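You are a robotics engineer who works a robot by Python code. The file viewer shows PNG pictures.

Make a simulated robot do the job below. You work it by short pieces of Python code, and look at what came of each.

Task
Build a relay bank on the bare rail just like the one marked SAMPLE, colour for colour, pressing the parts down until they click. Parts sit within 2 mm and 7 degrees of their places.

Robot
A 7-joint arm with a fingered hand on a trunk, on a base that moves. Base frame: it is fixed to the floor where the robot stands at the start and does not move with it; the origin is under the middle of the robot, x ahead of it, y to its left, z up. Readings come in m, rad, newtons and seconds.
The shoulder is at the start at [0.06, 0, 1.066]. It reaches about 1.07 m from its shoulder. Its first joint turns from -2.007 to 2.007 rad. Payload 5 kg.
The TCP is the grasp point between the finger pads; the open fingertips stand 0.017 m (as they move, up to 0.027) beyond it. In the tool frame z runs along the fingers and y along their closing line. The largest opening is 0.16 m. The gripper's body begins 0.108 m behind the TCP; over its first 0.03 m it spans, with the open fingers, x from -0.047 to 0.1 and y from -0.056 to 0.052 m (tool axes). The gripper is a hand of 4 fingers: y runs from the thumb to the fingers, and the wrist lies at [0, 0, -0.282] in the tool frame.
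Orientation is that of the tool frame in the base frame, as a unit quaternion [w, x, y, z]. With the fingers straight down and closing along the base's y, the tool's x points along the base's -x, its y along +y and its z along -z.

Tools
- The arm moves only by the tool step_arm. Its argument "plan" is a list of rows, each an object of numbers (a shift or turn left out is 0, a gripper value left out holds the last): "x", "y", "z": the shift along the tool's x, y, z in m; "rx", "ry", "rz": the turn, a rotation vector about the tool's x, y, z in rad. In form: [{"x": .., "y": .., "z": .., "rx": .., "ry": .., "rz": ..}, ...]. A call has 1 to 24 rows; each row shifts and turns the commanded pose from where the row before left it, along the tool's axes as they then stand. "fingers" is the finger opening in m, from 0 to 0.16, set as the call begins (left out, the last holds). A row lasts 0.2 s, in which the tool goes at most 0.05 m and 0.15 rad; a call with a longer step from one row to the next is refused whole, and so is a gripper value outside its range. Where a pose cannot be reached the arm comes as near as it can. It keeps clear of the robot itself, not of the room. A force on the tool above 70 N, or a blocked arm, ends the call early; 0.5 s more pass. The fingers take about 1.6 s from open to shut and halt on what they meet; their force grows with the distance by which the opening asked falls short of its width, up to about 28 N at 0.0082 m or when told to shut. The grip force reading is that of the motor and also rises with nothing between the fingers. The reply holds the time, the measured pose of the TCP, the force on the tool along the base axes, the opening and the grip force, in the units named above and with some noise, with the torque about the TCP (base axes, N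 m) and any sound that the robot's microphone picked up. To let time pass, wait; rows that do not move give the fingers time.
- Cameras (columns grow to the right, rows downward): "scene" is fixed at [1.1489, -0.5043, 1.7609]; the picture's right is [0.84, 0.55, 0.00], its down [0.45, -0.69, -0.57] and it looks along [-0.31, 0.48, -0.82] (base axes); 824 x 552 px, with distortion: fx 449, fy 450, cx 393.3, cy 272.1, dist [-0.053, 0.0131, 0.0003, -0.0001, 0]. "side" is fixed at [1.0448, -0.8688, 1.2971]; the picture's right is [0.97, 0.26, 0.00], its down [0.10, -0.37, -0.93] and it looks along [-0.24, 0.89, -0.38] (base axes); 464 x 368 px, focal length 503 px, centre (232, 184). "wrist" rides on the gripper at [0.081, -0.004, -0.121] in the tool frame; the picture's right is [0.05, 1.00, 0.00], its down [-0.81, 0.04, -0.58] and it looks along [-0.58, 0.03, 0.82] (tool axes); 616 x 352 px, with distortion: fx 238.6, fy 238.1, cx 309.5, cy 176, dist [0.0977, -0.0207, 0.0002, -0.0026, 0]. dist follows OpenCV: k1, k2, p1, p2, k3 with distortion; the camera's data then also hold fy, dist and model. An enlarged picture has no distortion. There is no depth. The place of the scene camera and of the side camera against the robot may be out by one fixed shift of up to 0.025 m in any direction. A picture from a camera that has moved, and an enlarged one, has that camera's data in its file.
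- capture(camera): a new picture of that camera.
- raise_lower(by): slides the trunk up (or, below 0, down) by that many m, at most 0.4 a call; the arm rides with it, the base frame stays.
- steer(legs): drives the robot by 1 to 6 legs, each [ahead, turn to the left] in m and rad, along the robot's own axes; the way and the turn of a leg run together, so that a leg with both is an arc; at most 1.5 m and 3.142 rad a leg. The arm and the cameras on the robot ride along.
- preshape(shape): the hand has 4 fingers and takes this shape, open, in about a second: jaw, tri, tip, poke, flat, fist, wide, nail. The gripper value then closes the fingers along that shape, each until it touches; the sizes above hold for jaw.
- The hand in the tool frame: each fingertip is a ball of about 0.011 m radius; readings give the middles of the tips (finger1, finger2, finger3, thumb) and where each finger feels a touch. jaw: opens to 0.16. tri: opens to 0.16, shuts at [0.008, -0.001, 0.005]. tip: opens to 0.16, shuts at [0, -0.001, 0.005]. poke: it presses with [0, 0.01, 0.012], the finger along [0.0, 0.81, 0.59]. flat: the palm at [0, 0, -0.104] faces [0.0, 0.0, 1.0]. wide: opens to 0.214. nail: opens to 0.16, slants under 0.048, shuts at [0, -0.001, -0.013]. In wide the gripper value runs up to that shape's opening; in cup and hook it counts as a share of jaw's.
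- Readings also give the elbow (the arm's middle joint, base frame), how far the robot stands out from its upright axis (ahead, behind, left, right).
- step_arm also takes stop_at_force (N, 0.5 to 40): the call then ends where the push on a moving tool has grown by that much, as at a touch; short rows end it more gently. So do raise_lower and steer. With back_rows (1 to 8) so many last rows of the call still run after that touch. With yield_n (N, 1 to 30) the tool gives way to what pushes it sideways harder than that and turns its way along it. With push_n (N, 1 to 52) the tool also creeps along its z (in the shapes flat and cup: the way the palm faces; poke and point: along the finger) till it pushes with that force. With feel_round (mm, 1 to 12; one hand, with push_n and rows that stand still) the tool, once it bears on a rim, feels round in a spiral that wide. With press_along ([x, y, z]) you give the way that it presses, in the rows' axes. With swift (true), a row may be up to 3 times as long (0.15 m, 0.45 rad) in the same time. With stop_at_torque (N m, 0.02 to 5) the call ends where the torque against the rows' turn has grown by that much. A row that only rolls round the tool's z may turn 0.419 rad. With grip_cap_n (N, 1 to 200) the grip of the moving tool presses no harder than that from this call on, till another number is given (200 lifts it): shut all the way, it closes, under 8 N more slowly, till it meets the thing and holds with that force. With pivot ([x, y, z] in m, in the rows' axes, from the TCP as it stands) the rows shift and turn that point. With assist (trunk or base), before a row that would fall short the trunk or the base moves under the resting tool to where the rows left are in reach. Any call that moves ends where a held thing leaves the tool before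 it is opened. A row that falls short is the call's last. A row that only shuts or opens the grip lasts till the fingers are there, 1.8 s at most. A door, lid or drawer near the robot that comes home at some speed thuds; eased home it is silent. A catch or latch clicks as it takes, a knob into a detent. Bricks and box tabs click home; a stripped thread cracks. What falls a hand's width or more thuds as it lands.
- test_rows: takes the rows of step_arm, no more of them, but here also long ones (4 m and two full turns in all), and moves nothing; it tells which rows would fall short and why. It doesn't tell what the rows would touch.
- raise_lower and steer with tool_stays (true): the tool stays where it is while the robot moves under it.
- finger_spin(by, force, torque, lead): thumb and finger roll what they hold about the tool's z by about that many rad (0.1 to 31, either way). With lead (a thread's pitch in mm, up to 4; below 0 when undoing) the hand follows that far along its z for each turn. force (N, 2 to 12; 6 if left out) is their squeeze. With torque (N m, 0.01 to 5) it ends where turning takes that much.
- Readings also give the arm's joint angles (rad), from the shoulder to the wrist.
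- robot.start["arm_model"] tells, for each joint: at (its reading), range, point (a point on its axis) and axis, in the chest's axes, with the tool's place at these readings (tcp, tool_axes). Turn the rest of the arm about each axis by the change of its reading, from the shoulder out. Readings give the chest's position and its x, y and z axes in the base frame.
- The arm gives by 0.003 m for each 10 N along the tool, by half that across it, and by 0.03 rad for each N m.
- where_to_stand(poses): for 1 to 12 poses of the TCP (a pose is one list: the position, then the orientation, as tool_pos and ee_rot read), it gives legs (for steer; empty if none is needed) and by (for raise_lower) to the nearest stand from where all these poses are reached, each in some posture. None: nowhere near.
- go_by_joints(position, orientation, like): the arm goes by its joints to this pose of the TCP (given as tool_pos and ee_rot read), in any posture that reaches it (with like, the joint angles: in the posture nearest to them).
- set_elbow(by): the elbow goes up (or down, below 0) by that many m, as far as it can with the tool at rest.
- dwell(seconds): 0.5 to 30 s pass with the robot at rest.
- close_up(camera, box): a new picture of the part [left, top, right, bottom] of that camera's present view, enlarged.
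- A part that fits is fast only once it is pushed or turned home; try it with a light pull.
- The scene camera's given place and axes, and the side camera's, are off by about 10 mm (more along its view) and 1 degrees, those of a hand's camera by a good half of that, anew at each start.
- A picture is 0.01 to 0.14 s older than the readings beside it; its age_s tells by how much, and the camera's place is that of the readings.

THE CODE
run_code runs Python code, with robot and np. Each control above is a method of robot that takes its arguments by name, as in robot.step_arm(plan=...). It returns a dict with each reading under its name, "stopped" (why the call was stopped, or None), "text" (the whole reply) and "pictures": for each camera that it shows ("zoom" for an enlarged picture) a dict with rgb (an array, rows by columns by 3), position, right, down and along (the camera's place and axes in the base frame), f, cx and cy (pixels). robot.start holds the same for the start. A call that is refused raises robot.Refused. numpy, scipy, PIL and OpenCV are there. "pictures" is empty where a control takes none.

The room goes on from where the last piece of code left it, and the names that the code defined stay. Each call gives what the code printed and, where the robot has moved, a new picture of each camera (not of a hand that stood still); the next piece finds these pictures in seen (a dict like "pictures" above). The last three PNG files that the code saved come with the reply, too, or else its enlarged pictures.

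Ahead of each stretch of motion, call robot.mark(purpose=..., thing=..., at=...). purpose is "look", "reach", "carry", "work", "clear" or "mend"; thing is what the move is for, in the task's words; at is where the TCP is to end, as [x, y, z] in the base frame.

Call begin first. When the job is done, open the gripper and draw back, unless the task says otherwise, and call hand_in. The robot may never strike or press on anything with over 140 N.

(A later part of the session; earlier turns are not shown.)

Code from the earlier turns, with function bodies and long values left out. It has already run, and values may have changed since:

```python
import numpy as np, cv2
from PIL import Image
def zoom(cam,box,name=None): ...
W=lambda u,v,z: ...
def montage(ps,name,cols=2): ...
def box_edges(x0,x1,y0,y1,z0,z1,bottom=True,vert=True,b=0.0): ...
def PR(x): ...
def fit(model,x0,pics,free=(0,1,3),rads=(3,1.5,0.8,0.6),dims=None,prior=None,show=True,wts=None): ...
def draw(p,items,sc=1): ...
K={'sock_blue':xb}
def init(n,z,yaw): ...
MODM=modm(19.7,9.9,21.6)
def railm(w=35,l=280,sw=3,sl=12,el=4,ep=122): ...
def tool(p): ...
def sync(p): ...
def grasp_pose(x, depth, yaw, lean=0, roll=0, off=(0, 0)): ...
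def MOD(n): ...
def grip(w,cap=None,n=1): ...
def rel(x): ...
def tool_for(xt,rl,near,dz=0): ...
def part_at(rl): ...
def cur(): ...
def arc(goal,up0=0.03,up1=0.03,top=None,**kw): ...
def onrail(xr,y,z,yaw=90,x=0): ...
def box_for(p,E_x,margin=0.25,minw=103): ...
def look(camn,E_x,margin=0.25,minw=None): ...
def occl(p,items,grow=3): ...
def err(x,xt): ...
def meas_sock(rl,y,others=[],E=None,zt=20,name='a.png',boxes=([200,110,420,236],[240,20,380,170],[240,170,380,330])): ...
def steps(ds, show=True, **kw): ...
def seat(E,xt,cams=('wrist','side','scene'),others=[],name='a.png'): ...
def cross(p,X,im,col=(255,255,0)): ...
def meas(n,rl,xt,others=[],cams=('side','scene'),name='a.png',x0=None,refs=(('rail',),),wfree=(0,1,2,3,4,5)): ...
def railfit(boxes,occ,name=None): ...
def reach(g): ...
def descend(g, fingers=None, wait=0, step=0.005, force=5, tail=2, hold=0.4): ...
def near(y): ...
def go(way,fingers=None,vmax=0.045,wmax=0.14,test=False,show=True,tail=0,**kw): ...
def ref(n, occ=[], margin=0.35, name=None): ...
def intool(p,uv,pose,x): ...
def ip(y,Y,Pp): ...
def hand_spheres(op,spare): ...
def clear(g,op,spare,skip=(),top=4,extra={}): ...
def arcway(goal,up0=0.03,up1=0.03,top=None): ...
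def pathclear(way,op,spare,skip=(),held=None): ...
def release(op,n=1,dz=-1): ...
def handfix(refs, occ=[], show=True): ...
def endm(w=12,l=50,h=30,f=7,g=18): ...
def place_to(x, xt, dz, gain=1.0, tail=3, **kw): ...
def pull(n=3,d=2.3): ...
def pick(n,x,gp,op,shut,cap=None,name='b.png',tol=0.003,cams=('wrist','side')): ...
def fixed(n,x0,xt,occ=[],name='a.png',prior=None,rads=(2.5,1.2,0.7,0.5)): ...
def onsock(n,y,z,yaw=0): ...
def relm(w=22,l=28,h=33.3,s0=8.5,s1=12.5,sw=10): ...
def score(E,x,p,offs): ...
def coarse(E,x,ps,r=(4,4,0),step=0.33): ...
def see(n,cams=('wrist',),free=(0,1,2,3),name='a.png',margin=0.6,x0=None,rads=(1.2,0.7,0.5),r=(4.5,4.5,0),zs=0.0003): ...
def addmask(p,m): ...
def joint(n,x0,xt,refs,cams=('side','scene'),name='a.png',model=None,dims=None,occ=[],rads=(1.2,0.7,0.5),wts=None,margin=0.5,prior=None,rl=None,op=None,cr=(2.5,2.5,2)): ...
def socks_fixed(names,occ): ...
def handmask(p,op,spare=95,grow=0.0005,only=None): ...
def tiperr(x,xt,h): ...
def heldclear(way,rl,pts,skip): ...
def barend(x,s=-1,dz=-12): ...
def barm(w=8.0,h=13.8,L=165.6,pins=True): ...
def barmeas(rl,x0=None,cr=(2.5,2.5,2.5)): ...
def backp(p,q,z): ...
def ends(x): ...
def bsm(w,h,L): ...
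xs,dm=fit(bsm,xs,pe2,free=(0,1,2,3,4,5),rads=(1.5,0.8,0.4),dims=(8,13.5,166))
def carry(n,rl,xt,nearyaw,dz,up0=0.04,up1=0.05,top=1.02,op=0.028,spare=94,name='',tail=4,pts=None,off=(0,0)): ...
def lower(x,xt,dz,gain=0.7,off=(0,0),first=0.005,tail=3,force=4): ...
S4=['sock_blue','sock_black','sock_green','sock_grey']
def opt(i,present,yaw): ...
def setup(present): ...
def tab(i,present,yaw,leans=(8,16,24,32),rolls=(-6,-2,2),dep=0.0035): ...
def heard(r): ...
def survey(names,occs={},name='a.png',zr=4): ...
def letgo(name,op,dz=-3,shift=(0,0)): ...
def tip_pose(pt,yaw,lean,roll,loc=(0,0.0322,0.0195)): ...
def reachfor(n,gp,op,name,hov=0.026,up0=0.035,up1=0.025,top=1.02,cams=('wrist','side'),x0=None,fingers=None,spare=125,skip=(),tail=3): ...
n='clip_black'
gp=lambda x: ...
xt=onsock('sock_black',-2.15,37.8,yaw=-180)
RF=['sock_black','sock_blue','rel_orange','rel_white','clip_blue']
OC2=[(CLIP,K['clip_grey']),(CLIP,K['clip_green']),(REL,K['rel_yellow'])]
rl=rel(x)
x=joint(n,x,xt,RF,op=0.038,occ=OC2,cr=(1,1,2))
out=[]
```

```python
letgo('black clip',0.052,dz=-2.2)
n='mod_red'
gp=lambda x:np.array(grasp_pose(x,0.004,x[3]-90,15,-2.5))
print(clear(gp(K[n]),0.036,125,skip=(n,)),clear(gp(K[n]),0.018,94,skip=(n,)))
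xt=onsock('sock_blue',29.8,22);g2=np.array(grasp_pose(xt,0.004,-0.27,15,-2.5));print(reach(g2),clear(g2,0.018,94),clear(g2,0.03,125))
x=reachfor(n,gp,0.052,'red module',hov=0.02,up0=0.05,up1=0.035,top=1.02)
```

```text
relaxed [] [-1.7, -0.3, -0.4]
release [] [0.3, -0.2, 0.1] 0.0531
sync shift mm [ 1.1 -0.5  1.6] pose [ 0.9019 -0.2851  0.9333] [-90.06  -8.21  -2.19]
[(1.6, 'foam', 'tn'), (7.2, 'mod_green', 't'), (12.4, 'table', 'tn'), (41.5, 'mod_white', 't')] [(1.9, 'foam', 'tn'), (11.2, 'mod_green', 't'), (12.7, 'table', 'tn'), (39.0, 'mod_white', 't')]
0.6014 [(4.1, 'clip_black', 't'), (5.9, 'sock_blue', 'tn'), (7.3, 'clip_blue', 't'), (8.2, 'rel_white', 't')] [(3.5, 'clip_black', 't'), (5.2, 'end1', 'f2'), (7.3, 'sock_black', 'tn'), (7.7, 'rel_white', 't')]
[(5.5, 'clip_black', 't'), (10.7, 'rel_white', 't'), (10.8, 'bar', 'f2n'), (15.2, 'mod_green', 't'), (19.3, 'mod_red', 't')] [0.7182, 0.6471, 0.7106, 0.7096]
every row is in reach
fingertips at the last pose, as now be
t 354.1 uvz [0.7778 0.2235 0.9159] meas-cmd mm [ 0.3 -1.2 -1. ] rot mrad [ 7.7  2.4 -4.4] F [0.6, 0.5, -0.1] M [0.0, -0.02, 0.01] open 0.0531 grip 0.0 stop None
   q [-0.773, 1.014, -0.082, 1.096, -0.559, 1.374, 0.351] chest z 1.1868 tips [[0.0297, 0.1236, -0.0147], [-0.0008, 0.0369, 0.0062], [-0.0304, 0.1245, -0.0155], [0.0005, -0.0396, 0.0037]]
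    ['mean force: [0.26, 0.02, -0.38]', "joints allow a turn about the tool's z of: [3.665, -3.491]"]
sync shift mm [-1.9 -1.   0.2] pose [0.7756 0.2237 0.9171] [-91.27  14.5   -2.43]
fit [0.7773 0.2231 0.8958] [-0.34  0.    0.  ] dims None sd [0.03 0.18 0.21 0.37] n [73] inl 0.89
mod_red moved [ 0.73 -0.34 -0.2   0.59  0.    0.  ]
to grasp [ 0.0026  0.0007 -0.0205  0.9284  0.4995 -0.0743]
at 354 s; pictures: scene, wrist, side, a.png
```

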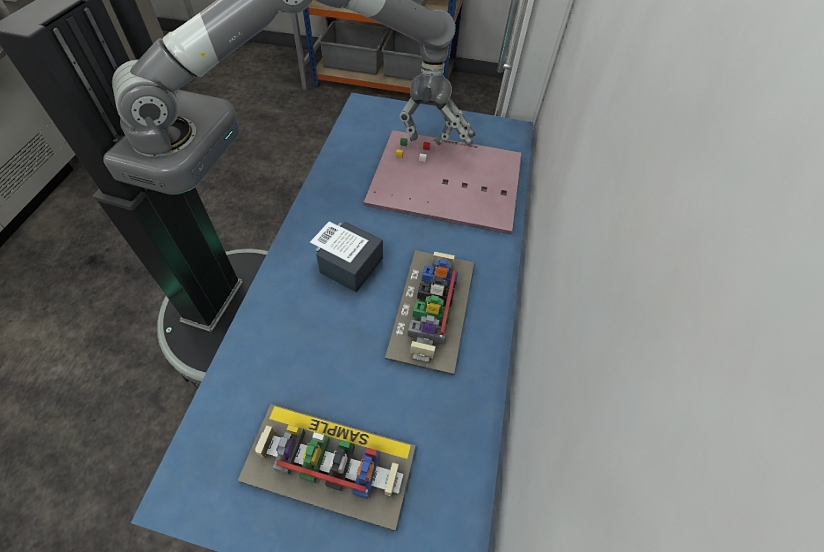

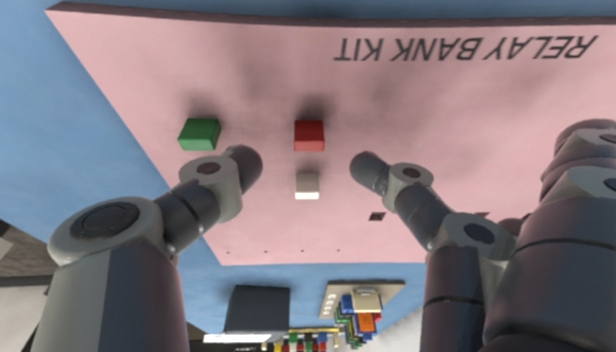

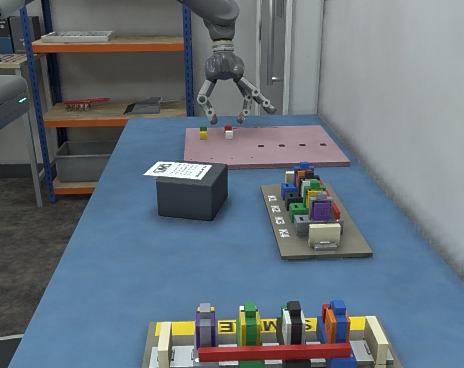

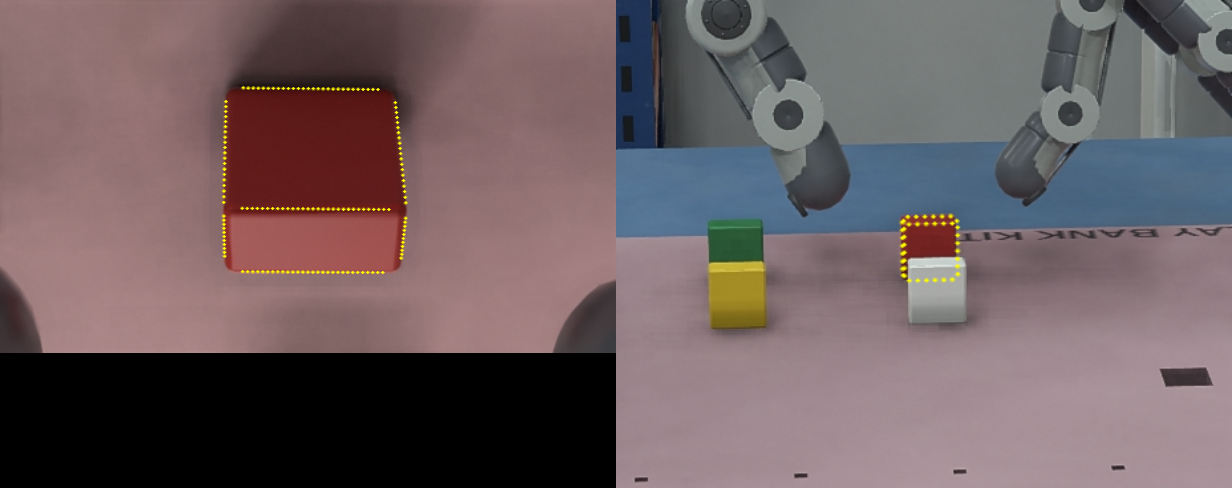

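```python
gp=lambda x:np.array(grasp_pose(x,0.0033,x[3]-90,15,-2.5))
x[2]=0.896
x,rl=pick(n,x,gp,0.033,0.010)
```

```text
t 355.6 uvz [0.78   0.223  0.8971] meas-cmd mm [ 1.8 -1.4 -0.5] rot mrad [ 2.  -2.   2.8] F [0.6, 0.2, -0.2] M [-0.02, 0.02, 0.0] open 0.0332 grip 0.1 stop None
   q [-0.775, 1.054, -0.084, 1.07, -0.562, 1.358, 0.349] chest z 1.1868 tips [[0.0297, 0.1236, -0.0147], [0.0003, 0.0261, 0.0061], [-0.0295, 0.124, -0.0149], [0.0005, -0.0278, 0.0039]]
    ['mean force: [-0.04, -0.21, -0.33]', "joints allow a turn about the tool's z of: [3.665, -3.491]"]
sync shift mm [2.1 0.6 0.3] pose [0.7803 0.225  0.8979] [-90.21  14.92  -2.46]
fit [0.7777 0.2234 0.8957] [0.15 0.   0.  ] dims None sd [0.03 0.17 0.17 0.35] n [80] inl 0.9
mod_red moved [ 0.47  0.32 -0.3   0.49  0.    0.  ]
to go [-0.0016 -0.0003 -0.0007  0.3551  0.081  -0.0441]
t 357.6 uvz [0.7795 0.2244 0.8966] meas-cmd mm [ 0.8 -0.3 -0.7] rot mrad [ 0.9 -3.2  0.6] F [-0.9, -0.1, -0.6] M [0.02, 0.03, -0.02] open 0.0189 grip 27.3 stop None
   q [-0.777, 1.052, -0.082, 1.077, -0.56, 1.353, 0.354] chest z 1.1868 tips [[0.0294, 0.112, -0.0052], [0.0, 0.0169, 0.0052], [-0.0303, 0.1109, -0.0039], [-0.0004, -0.0186, 0.0029]]
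    ['mean force: [0.22, -0.37, -0.08]', 'touch: [-, [-0.0002, 0.0101, 0.0048], -, [0.0005, -0.0103, 0.0035]]', "joints allow a turn about the tool's z of: [3.665, -3.491]"]
sync shift mm [0.4 1.4 0.3] pose [0.7791 0.2261 0.8976] [-90.3   14.88  -2.51]
fit [0.7789 0.2227 0.8958] [0.46 3.28 0.46] dims None sd [0.14 0.31 0.25 0.88 0.41 0.68] n [65] inl 0.88
mod_red moved [ 1.16 -0.72  0.1   0.32  3.28  0.46]
(array([-0.0029, -0.0003,  0.0026]), array([[ 0.015 ,  0.9501, -0.3116],
       [ 0.9987,  0.0007,  0.05  ],
       [ 0.0477, -0.3119, -0.9489]]))
at 358 s; pictures: scene, wrist, side, b.png
```

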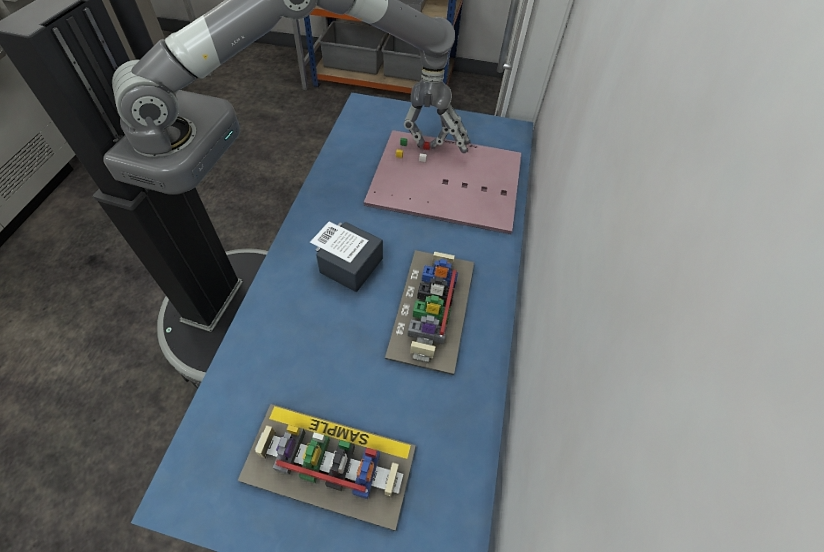

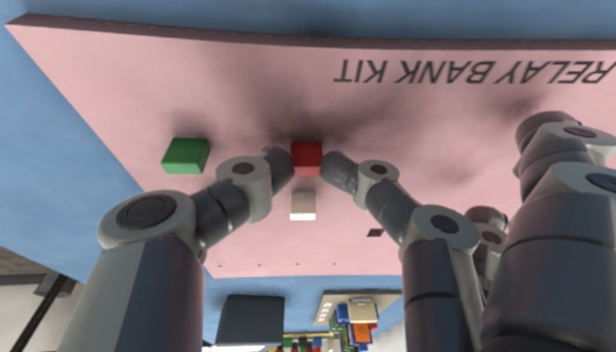

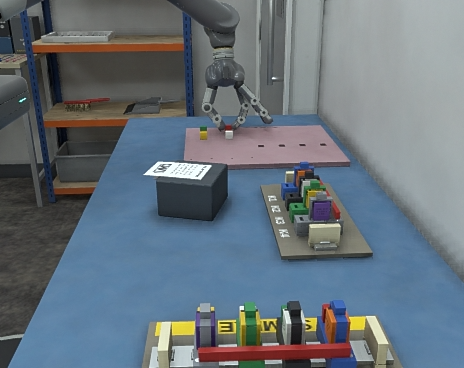

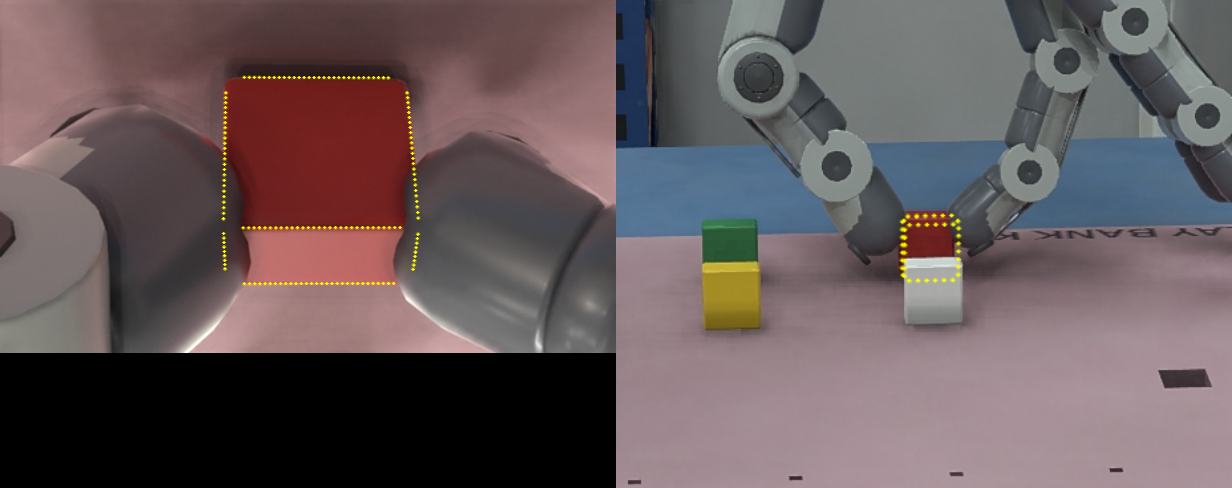

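```python
xt=onsock('sock_blue',29.8,22)
robot.mark(purpose='carry',thing='red module',at=list(W(xt[0],xt[1],xt[2])))
x=np.r_[0.7789,0.2245,0.897,0.2,0,0.4];rl=rel(x)
r=steps([(0,0,4),(0,0,8),(0,0,10),(0,0,8)])
x=joint(n,None,np.r_[K[n][:3],0,0,0],['mod_green','mod_white','mod_yellow'],rl=rl,op=0.018,cr=(2,2.5,2.5));rl=rel(x);print(rl)
q=look('side',[(MODM,x-np.array([0,0,0.005,0,0,0]))],1.0,minw=20);Image.fromarray(draw(q,[(MODM,x),(box_edges(-7,7,-2,2,-30,-22),x)])).save('b.png')
```

```text
t 358.9 uvz [0.7792 0.2247 0.9285] meas-cmd mm [ 0.1 -1.4  0.9] rot mrad [-0.  -2.5  1.9] F [0.5, 0.7, -0.2] M [-0.04, 0.01, -0.02] open 0.0189 grip 27.6 stop None
   q [-0.778, 1.011, -0.089, 1.077, -0.572, 1.403, 0.323] chest z 1.1867 tips [[0.0299, 0.0977, 0.004], [0.0, 0.0169, 0.0052], [-0.0298, 0.1028, 0.0022], [-0.0004, -0.0186, 0.0029]]
    ['touch: [-, [0.0, 0.0092, 0.0049], -, [-0.0005, -0.0098, 0.0033]]', "joints allow a turn about the tool's z of: [3.665, -3.491]"]
sync shift mm [0.7 0.1 0.1] pose [0.7798 0.2262 0.9277] [-90.27  14.93  -2.54]
handfix [ 1.73  1.45  0.32  0.27 -0.05 -0.49]
fit [0.7782 0.2238 0.9273] [-0.72  0.86  1.11] dims None sd [0.13 0.16 0.09 0.7  0.55 0.5 ] n [65, 19, 15] inl 0.89
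predicted err [ 1.76 -0.48 30.37 -0.03  0.01  0.86] 
joint err [ 1.65  0.36 31.35 -0.72  0.86  1.11]
(array([-0.0008, -0.0003, -0.0002]), array([[-0.0001,  0.9625, -0.2711],
       [ 0.9984,  0.0152,  0.0536],
       [ 0.0557, -0.2707, -0.9611]]))
at 359 s; pictures: scene, wrist, side, a.png, b.png
```

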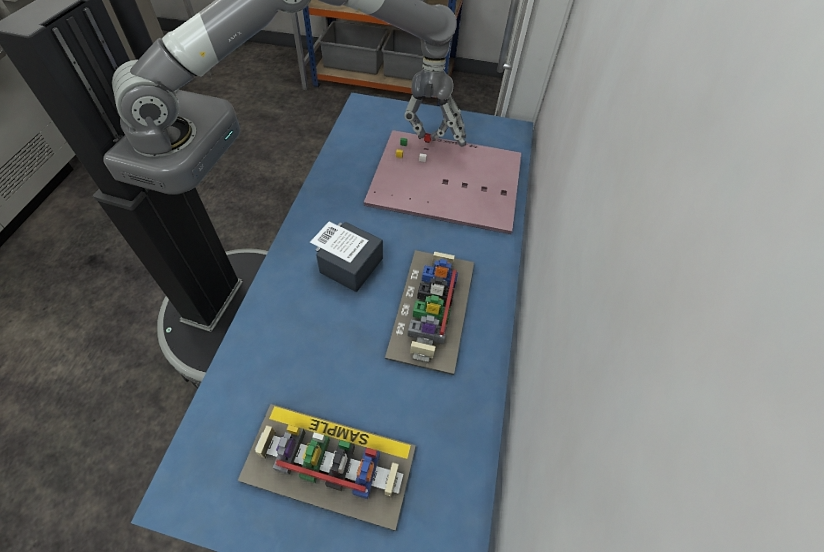

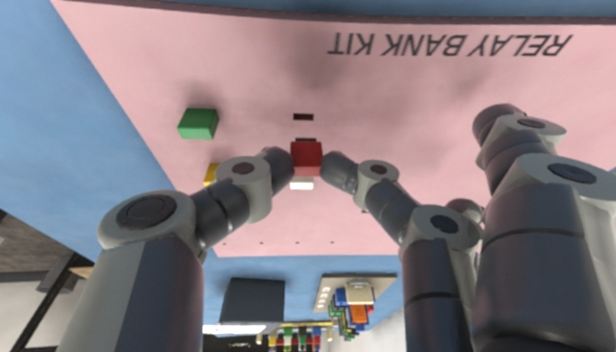

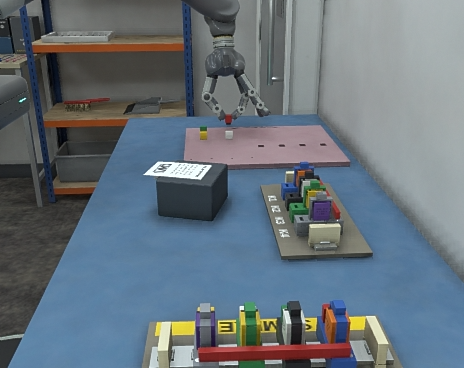

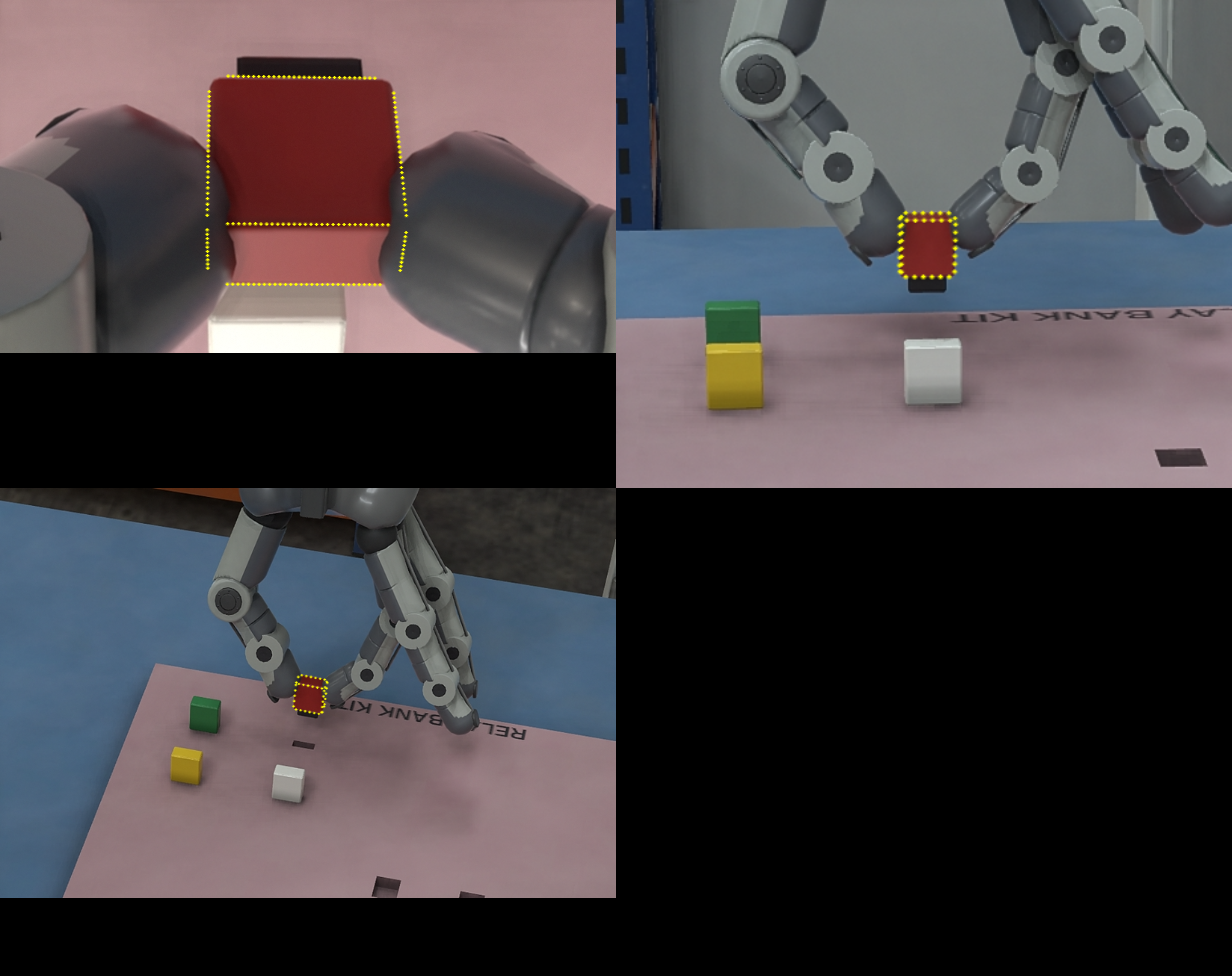

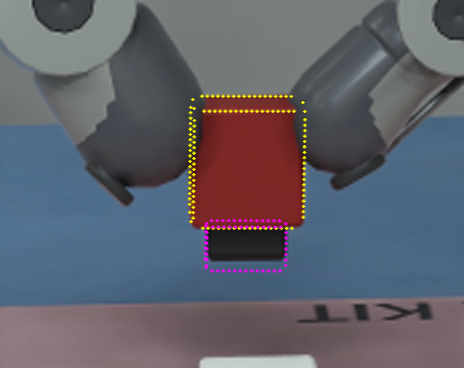

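```python
import inspect
print(cur(), rl, xt, n)
```

```text
[  0.7785   0.2245   0.9269 -90.4052  14.8803  -2.0339] (array([-0.0008, -0.0003, -0.0002]), array([[-0.0001,  0.9625, -0.2711],
       [ 0.9984,  0.0152,  0.0536],
       [ 0.0557, -0.2707, -0.9611]])) [ 0.8686 -0.2332  0.9205 89.7304  0.      0.    ] mod_red
at 359 s; pictures: none, as the robot has not moved
```

```python
MP=np.array([[a,b,c] for a in(-10,0,10) for b in(-5,5) for c in(-22,-11,0)]+[[a,b,-28.5] for a in(-7,7) for b in (-2,2)],float)
g=tool_for(xt,rl,0,0.012);print(g, clear(g,0.018,94,skip=(n,)), clear(tool_for(xt,rl,0,0),0.018,94,skip=(n,)))
r=carry(n,rl,xt,0,0.012,up0=0.02,up1=0.05,top=1.01,op=0.018,name='red module',pts=MP)
print(cur())
print(err(part_at(rl),xt))
```

```text
[ 0.8679 -0.2329  0.9321 -0.2636 15.7304 -3.1935] [(4.9, 'clip_black', 't'), (7.3, 'clip_blue', 't'), (8.0, 'rel_orange', 't'), (8.7, 'rel_white', 't')] [(3.3, 'clip_black', 't'), (5.8, 'sock_blue', 'tn'), (7.3, 'clip_blue', 't'), (7.6, 'rel_white', 't')]
goal [ 0.8679 -0.2329  0.9321 -0.2636 15.7304 -3.1935] [(4.9, 'clip_black', 't'), (7.3, 'clip_blue', 't'), (8.0, 'rel_orange', 't'), (38.1, 'foam', 'tn'), (38.7, 'mod_green', 't')] [(5.5, 'sock_blue'), (7.9, 'clip_blue'), (12.9, 'rel_orange'), (27.6, 'rail'), (28.6, 'sock_black')] [0.7119, 0.5928, 0.6032, 0.5996]
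every row is in reach
fingertips at the last pose, as now be
t 362.7 uvz [ 0.8716 -0.2303  0.9363] meas-cmd mm [3.7 2.6 4.2] rot mrad [ -3.9 -10.    3. ] F [-0.3, -0.6, 0.0] M [0.0, -0.01, 0.01] open 0.0186 grip 27.7 stop None
   q [0.37, 0.761, 0.368, 1.6, -0.445, 0.649, -1.738] chest z 1.1868 tips [[0.0299, 0.0977, 0.004], [0.0, 0.0169, 0.0052], [-0.0298, 0.1028, 0.0022], [-0.0004, -0.0186, 0.0029]]
    ['mean force: [0.17, -0.03, -0.25]', 'touch: [-, [-0.0004, 0.0098, 0.0046], -, [-0.0003, -0.0102, 0.0026]]', "joints allow a turn about the tool's z of: [5.934, -1.571]"]
[ 0.8679 -0.2329  0.9321 -0.2636 15.7304 -3.1935]
[ 0.  0. 12.  0.  0.  0.]
at 363 s; pictures: scene, wrist, side
```

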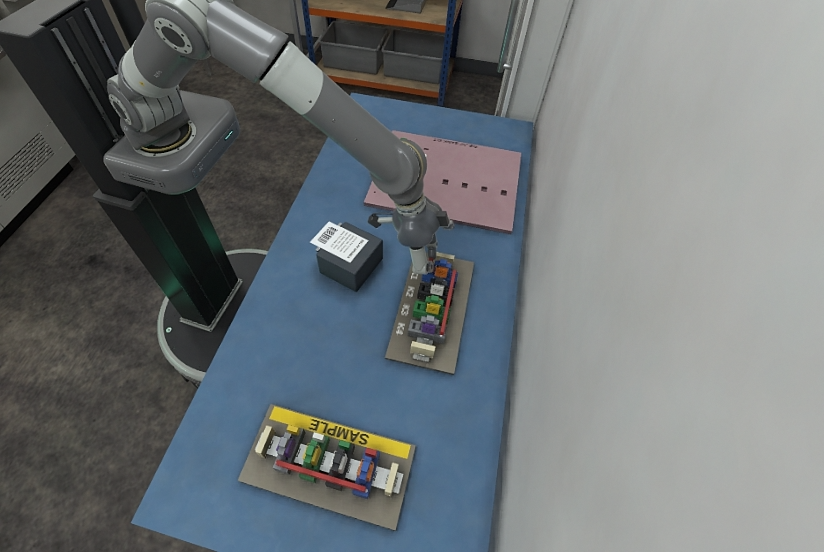

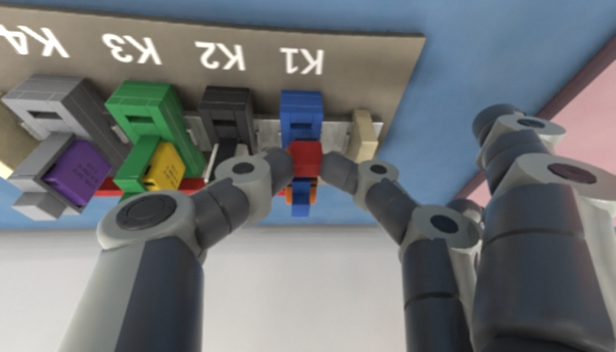

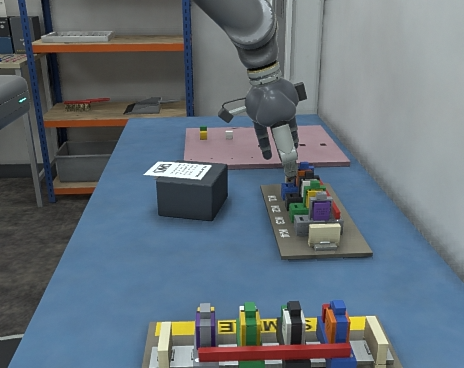

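```python
print(S4)
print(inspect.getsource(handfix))
refs=S4
x=joint(n,None,xt,S4,rl=rl,op=0.018,cams=())
print(cur())
p=zoom('wrist',[270,80,340,190]);
from PIL import Image
Image.fromarray(p['rgb']).save('b.png')
```

```text
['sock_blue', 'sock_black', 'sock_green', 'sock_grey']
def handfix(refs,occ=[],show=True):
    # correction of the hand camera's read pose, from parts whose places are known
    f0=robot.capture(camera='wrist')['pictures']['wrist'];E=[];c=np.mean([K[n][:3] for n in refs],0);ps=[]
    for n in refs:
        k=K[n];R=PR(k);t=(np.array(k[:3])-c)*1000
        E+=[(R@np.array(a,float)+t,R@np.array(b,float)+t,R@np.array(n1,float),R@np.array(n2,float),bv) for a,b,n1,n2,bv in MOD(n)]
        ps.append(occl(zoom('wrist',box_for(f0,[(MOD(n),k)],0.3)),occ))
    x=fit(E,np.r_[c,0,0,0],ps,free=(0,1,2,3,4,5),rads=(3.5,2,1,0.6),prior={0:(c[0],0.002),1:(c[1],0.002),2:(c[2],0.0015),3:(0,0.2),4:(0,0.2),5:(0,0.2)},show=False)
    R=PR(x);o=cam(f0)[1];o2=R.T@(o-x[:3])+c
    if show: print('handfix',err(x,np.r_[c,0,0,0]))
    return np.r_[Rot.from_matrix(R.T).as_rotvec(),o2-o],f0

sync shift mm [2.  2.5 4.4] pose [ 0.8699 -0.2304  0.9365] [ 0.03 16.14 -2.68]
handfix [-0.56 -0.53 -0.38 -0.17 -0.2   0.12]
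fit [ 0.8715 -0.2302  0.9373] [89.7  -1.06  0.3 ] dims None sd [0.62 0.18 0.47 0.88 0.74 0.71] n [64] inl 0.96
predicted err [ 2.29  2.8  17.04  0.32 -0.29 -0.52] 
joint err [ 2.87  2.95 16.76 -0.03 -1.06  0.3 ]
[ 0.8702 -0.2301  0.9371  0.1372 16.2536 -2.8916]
at 363 s; pictures: a.png, b.png
```

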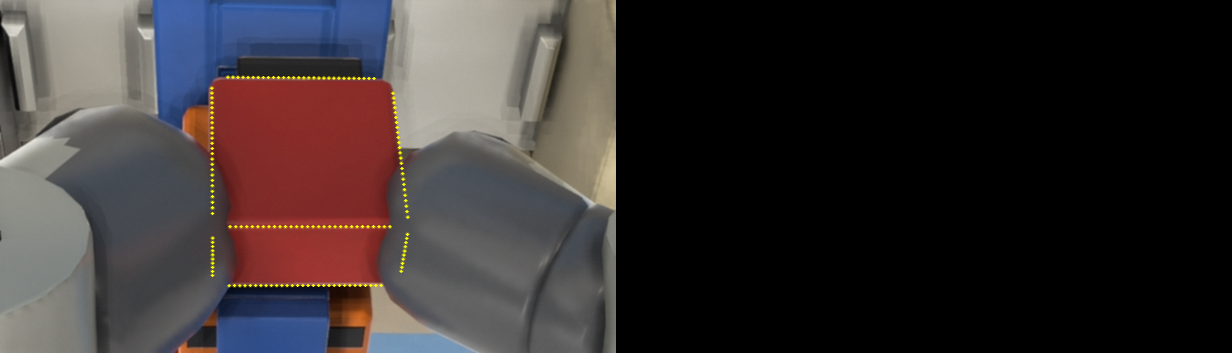

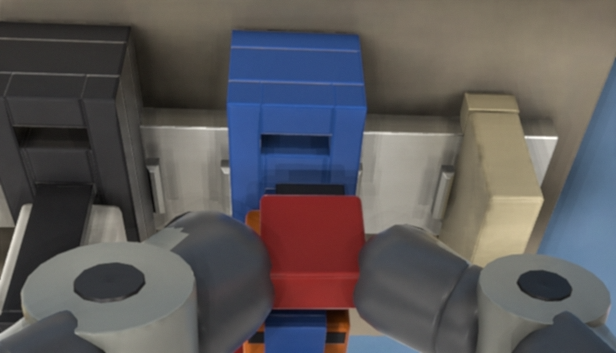

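```python
xp=part_at(rl); xm=(xp+x)/2; print(err(xm,xt))
rl=place_to(xm,xt,0.0088,gain=1.0,tail=3,stop_at_force=4)
x=joint(n,None,xt,S4,rl=rl,op=0.018,cams=())
p=zoom('wrist',[270,100,335,170]);Image.fromarray(p['rgb']).save('b.png')
```

```text
[ 2.58  2.87 16.9   0.14 -0.68 -0.11]
t 365.1 uvz [ 0.8687 -0.2323  0.9273] meas-cmd mm [ 1.1  0.6 -1.7] rot mrad [-7.7  1.5  1.1] F [-0.7, 0.0, -1.1] M [-0.02, 0.01, -0.03] open 0.0186 grip 28.2 stop None
   q [0.38, 0.773, 0.374, 1.607, -0.44, 0.635, -1.742] chest z 1.1868 tips [[0.0299, 0.0977, 0.004], [0.0, 0.0169, 0.0052], [-0.0298, 0.1028, 0.0022], [-0.0004, -0.0186, 0.0029]]
    ['mean force: [-0.4, -0.21, 0.12]', 'touch: [-, [-0.0006, 0.0096, 0.0051], -, [0.0001, -0.0101, 0.0035]]', "joints allow a turn about the tool's z of: [5.934, -1.571]"]
sync shift mm [-0.2  1.4 -0.8] pose [ 0.8674 -0.2315  0.9282] [ 0.09 15.93 -3.08]
handfix [ 0.03  0.25 -0.14  0.   -0.2   0.06]
fit [ 0.8658 -0.2322  0.9307] [89.84 -0.74 -0.96] dims None sd [0.74 0.21 0.56 0.87 0.8  0.79] n [67] inl 0.93
predicted err [-0.3   1.05  8.33  0.14 -0.3   0.15] 
joint err [-2.84  0.98 10.22  0.11 -0.74 -0.96]
at 365 s; pictures: scene, wrist, side, a.png, b.png
```

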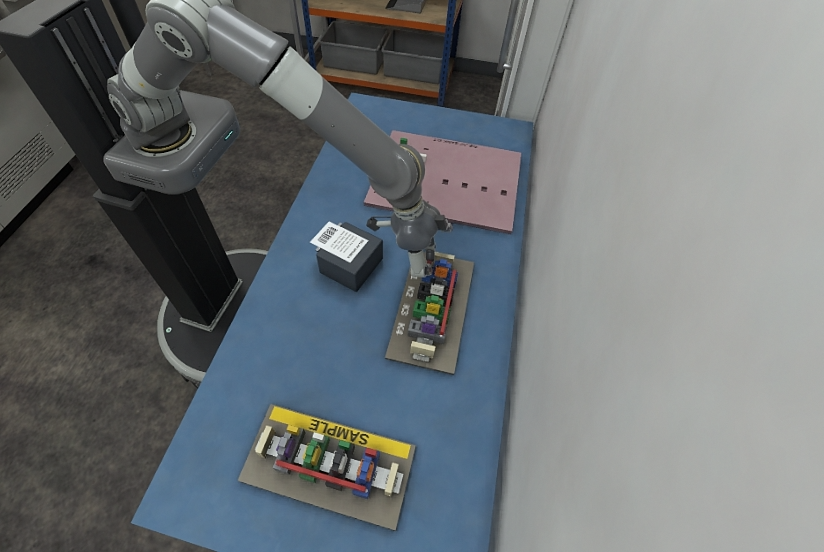

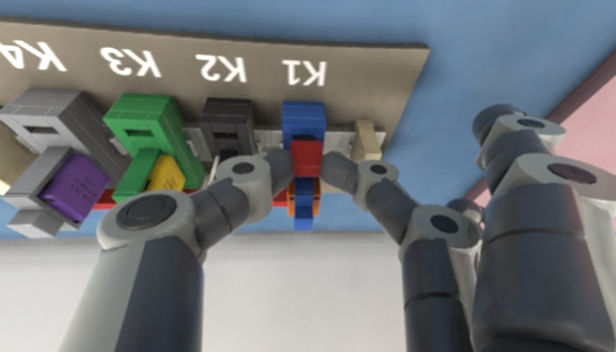

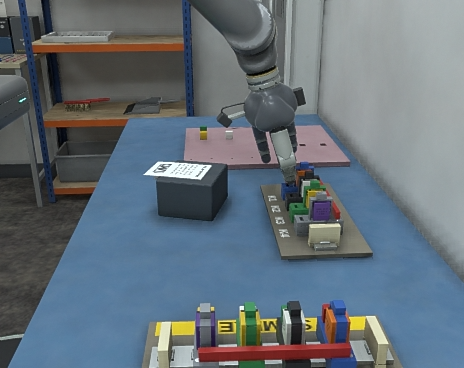

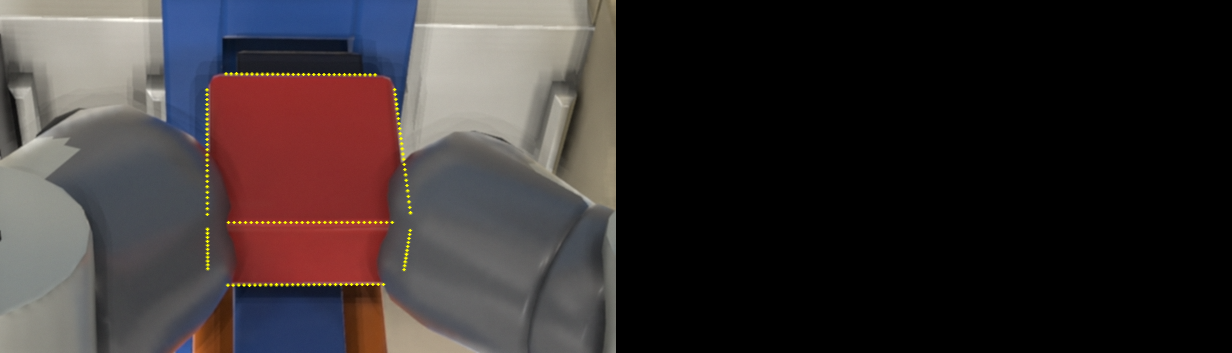

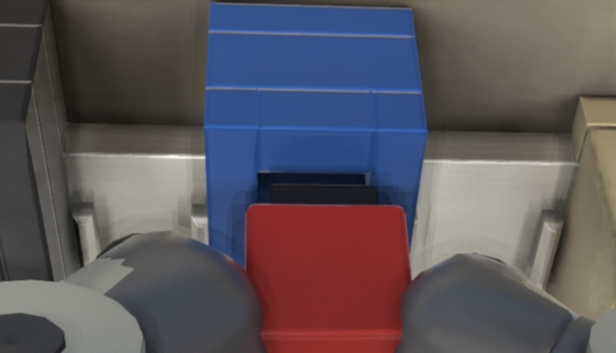

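```python
robot.mark(purpose='work',thing='red module',at=list(W(*tool_for(xt,rl,0,0)[:3])))
r=steps([(0.2,-1.1,-0.5),(0,0,-0.7),(0,0,-1.3),(0,0,-2)]+[(0,0,-2.1)]*6,stop_at_force=14);print(heard(r))
x=joint(n,None,xt,S4,rl=rl,op=0.018,cams=())
p=zoom('wrist',[270,100,335,170]);Image.fromarray(p['rgb']).save('b.png')
```

```text
t 368.0 uvz [ 0.8692 -0.2341  0.9196] meas-cmd mm [ 1.7 -1.1  8.1] rot mrad [ 5.4 -6.3 -0.7] F [-2.4, -0.7, 3.5] M [0.06, 0.05, 0.01] open 0.019 grip 28.0 stop stopped in row 10: the force on the tool changed by as much as was asked; the commanded pose now lies on the row's line, as far along as the tool got
   q [0.387, 0.787, 0.375, 1.609, -0.436, 0.611, -1.74] chest z 1.1853 tips [[0.0299, 0.0977, 0.004], [0.0, 0.0169, 0.0052], [-0.0298, 0.1028, 0.0022], [0.0007, -0.0195, 0.0016]]
    ['touch: [-, [0.0001, 0.01, 0.0048], -, [-0.0005, -0.0097, 0.0035]]', "joints allow a turn about the tool's z of: [5.934, -1.571]", 'heard: snap', "stopped in row 10: the force on the tool changed by as much as was asked; the commanded pose now lies on the row's line, as far along as the tool got"]
['heard: snap']
sync shift mm [-0.7  0.7  0.5] pose [ 0.8685 -0.2334  0.9201] [-0.02 16.3  -3.44]
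handfix [ 1.01  0.35 -0.27 -0.02 -0.19 -0.09]
fit [ 0.8659 -0.2339  0.9232] [90.04 -0.3  -1.22] dims None sd [0.66 0.18 0.5  0.85 0.73 0.69] n [67] inl 0.97
predicted err [-0.11 -0.88  0.41  0.16  0.05 -0.06] 
joint err [-2.7  -0.74  2.69  0.31 -0.3  -1.22]
at 368 s; pictures: scene, wrist, side, a.png, b.png
```

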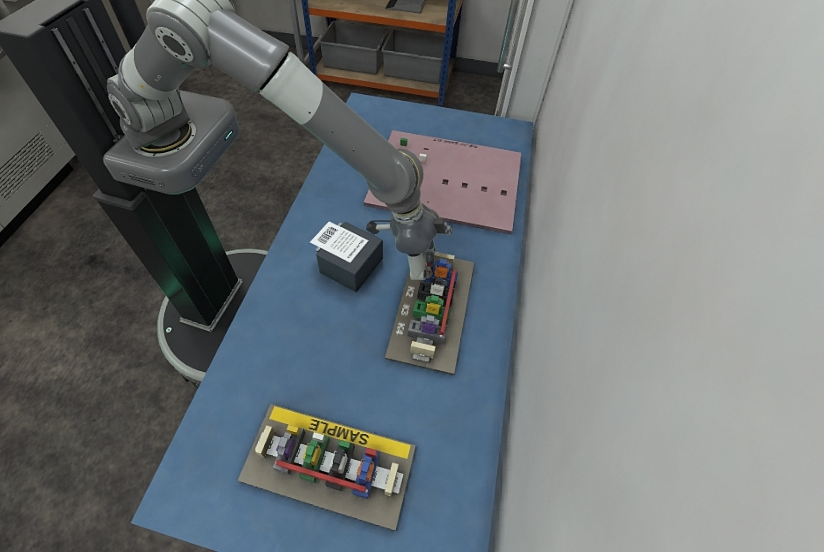

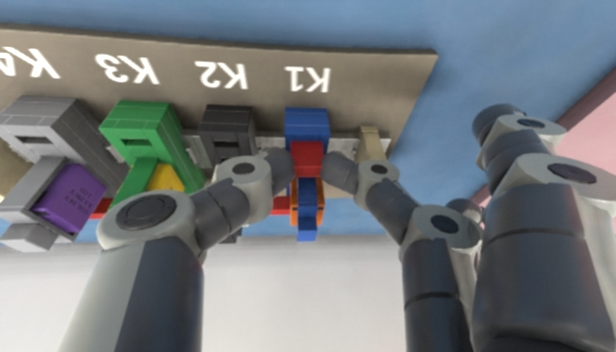

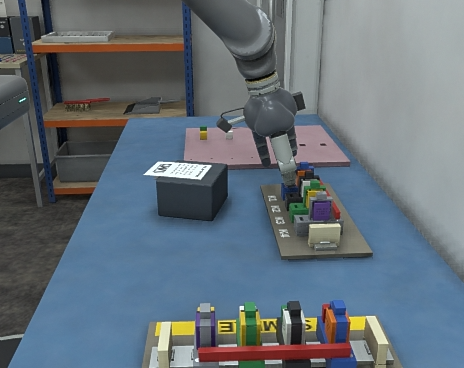

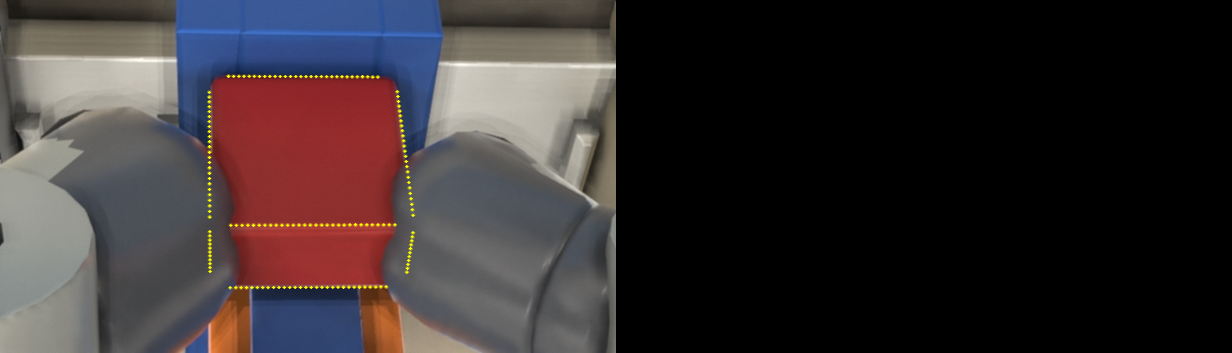

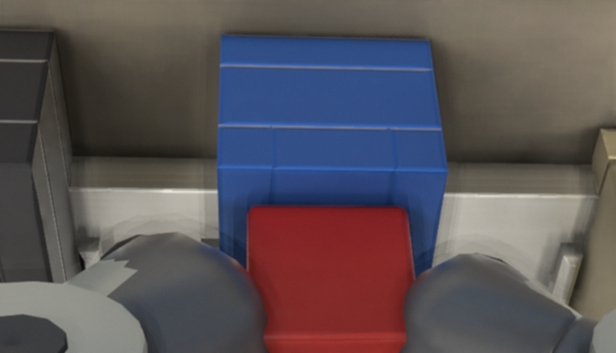

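```python
r=steps([(0,0,1.4),(0,0,1.2),(0,0,0),(0,0,0),(0,0,0)]);print(heard(r))
f0=robot.capture(camera='wrist')['pictures']['wrist']
p=zoom('wrist',[270,100,335,170]);Image.fromarray(p['rgb']).save('b.png')
```

```text
t 369.3 uvz [ 0.8689 -0.2342  0.9199] meas-cmd mm [ 1.4 -0.4 -3.3] rot mrad [-1.5 -4.8 -1. ] F [-1.7, -0.8, -2.6] M [0.0, 0.02, -0.01] open 0.0191 grip 27.9 stop None
   q [0.387, 0.785, 0.375, 1.611, -0.436, 0.613, -1.74] chest z 1.1853 tips [[0.0299, 0.0977, 0.004], [0.0, 0.0169, 0.0052], [-0.0298, 0.1028, 0.0022], [-0.0001, -0.0198, 0.0028]]
    ['mean force: [-1.59, -1.17, -1.86]', 'touch: [-, [-0.0003, 0.0094, 0.0046], -, [0.0005, -0.0101, 0.0031]]', "joints allow a turn about the tool's z of: [5.934, -1.571]"]
[]
at 369 s; pictures: scene, wrist, side, b.png
```

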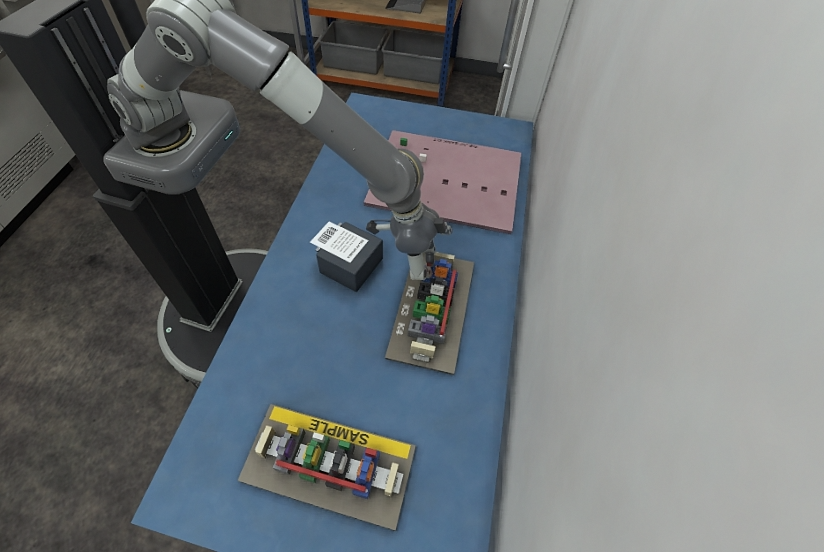

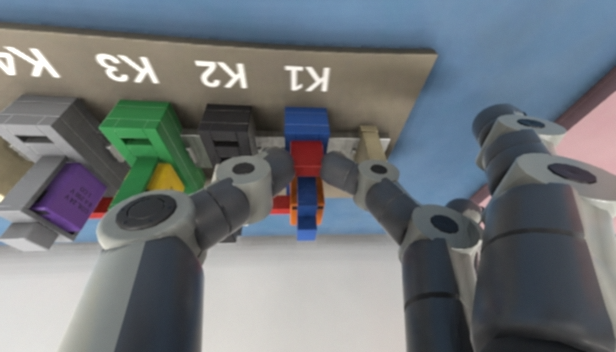

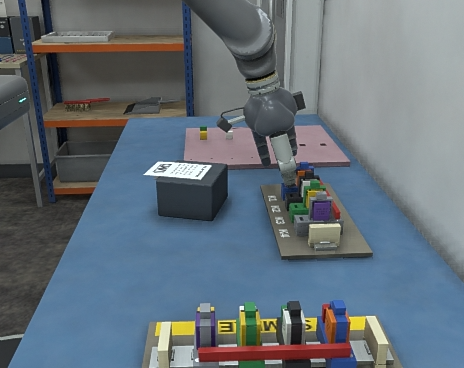

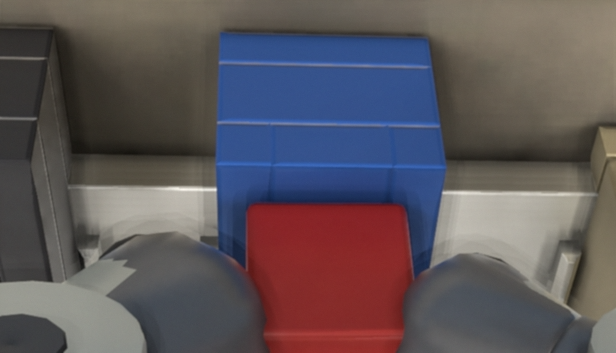

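```python
K['mod_red']=xt.copy()
c=cur()
for op in (0.026,0.03,0.033):
    print(op,[clear(c+np.array([0,0,dz,0,0,0]),op,94,skip=('mod_red',),top=2) for dz in (0,0.01,0.02)])
xg=onsock('sock_black',29.8,22)
for yaw,leans in ((0,(10,15,20,25)),(-180,(-10,-15,-20,-25))):
  for depth in (0.0015,0.0025,0.0033):
    for lean in leans:
        best=None
        for roll in (-7.5,-5,-2.5,0,2.5,5):
            g=np.array(grasp_pose(xg,depth,yaw,lean,roll));c1=clear(g,0.018,94,skip=('mod_green',),top=2);c2=clear(g,0.025,94,skip=('mod_green',),top=1)
            if best is None or c1[0][0]>best[1][0][0]: best=(roll,c1,c2)
        print(yaw,depth,lean,best,reach(g))
```

```text
0.026 [[(3.1, 'clip_black', 't'), (7.3, 'rel_white', 't')], [(3.9, 'clip_black', 't'), (7.7, 'rel_white', 't')], [(7.4, 'clip_black', 't'), (10.2, 'rel_white', 't')]]
0.03 [[(2.8, 'clip_black', 't'), (6.7, 'sock_black', 'tn')], [(3.4, 'clip_black', 't'), (7.1, 'rel_white', 't')], [(6.3, 'clip_black', 't'), (9.2, 'rel_white', 't')]]
0.033 [[(2.6, 'clip_black', 't'), (5.1, 'sock_black', 'tn')], [(3.1, 'clip_black', 't'), (6.8, 'rel_white', 't')], [(5.6, 'clip_black', 't'), (8.4, 'rel_white', 't')]]
0 0.0015 10 (-5, [(1.9, 'mod_red', 'f2'), (2.2, 'clip_green', 't')], [(0.1, 'mod_red', 'f2')]) 0.6279
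0 0.0015 15 (-7.5, [(2.9, 'mod_red', 'f2'), (3.0, 'clip_green', 't')], [(1.3, 'mod_red', 'f2')]) 0.604
0 0.0015 20 (-7.5, [(2.7, 'mod_red', 'f2'), (4.3, 'clip_green', 't')], [(1.1, 'mod_red', 'f2')]) 0.5806
0 0.0015 25 (-7.5, [(2.5, 'mod_red', 'f2'), (5.3, 'sock_black', 'tn')], [(0.8, 'mod_red', 'f2')]) 0.5582
0 0.0025 10 (-7.5, [(1.7, 'clip_green', 't'), (2.4, 'mod_red', 'f2')], [(0.7, 'mod_red', 'f2')]) 0.6279
0 0.0025 15 (-7.5, [(2.3, 'mod_red', 'f2'), (3.0, 'clip_green', 't')], [(0.5, 'mod_red', 'f2')]) 0.6039
0 0.0025 20 (-7.5, [(2.0, 'mod_red', 'f2'), (4.3, 'clip_green', 't')], [(0.3, 'mod_red', 'f2')]) 0.5806
0 0.0025 25 (-7.5, [(1.7, 'mod_red', 'f2'), (4.7, 'sock_black', 'tn')], [(-0.0, 'mod_red', 'f2')]) 0.5582
0 0.0033 10 (-7.5, [(1.7, 'clip_green', 't'), (1.9, 'mod_red', 'f2')], [(0.1, 'mod_red', 'f2')]) 0.6279
0 0.0033 15 (-7.5, [(1.7, 'mod_red', 'f2'), (3.0, 'clip_green', 't')], [(-0.1, 'mod_red', 'f2')]) 0.6039
0 0.0033 20 (-7.5, [(1.3, 'mod_red', 'f2'), (4.3, 'clip_green', 't')], [(-0.3, 'mod_red', 'f2')]) 0.5806
0 0.0033 25 (-7.5, [(1.0, 'mod_red', 'f2'), (4.3, 'sock_black', 'tn')], [(-0.6, 'mod_red', 'f2')]) 0.5582
-180 0.0015 -10 (-7.5, [(-10.5, 'clip_grey', 'f1'), (-5.1, 'rel_purple', 'f1')], [(-10.5, 'clip_grey', 'f1')]) 0.6403
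-180 0.0015 -15 (-7.5, [(-10.5, 'clip_grey', 'f1'), (-2.8, 'rel_purple', 'f1')], [(-10.5, 'clip_grey', 'f1')]) 0.6168
-180 0.0015 -20 (-7.5, [(-10.1, 'clip_grey', 'f1'), (-2.9, 'mod_red', 't')], [(-10.1, 'clip_grey', 'f1')]) 0.594
-180 0.0015 -25 (-7.5, [(-8.0, 'clip_grey', 'f1'), (-3.2, 'mod_red', 't')], [(-8.0, 'clip_grey', 'f1')]) 0.572
-180 0.0025 -10 (-7.5, [(-10.5, 'clip_grey', 'f1'), (-6.1, 'rel_purple', 'f1')], [(-10.5, 'clip_grey', 'f1')]) 0.6403
-180 0.0025 -15 (-7.5, [(-10.5, 'clip_grey', 'f1'), (-3.8, 'rel_purple', 'f1')], [(-10.5, 'clip_grey', 'f1')]) 0.6168
-180 0.0025 -20 (-7.5, [(-10.1, 'clip_grey', 'f1'), (-3.7, 'mod_red', 't')], [(-10.1, 'clip_grey', 'f1')]) 0.594
-180 0.0025 -25 (-7.5, [(-8.0, 'clip_grey', 'f1'), (-4.0, 'mod_red', 't')], [(-8.0, 'clip_grey', 'f1')]) 0.572
-180 0.0033 -10 (-7.5, [(-10.5, 'clip_grey', 'f1'), (-6.9, 'rel_purple', 'f1')], [(-10.5, 'clip_grey', 'f1')]) 0.6402
-180 0.0033 -15 (-7.5, [(-10.5, 'clip_grey', 'f1'), (-4.6, 'rel_purple', 'f1')], [(-10.5, 'clip_grey', 'f1')]) 0.6168
-180 0.0033 -20 (-7.5, [(-10.1, 'clip_grey', 'f1'), (-4.3, 'mod_red', 't')], [(-10.1, 'clip_grey', 'f1')]) 0.594
-180 0.0033 -25 (-7.5, [(-8.0, 'clip_grey', 'f1'), (-4.5, 'mod_red', 't')], [(-8.0, 'clip_grey', 'f1')]) 0.5721
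at 369 s; pictures: none, as the robot has not moved
```

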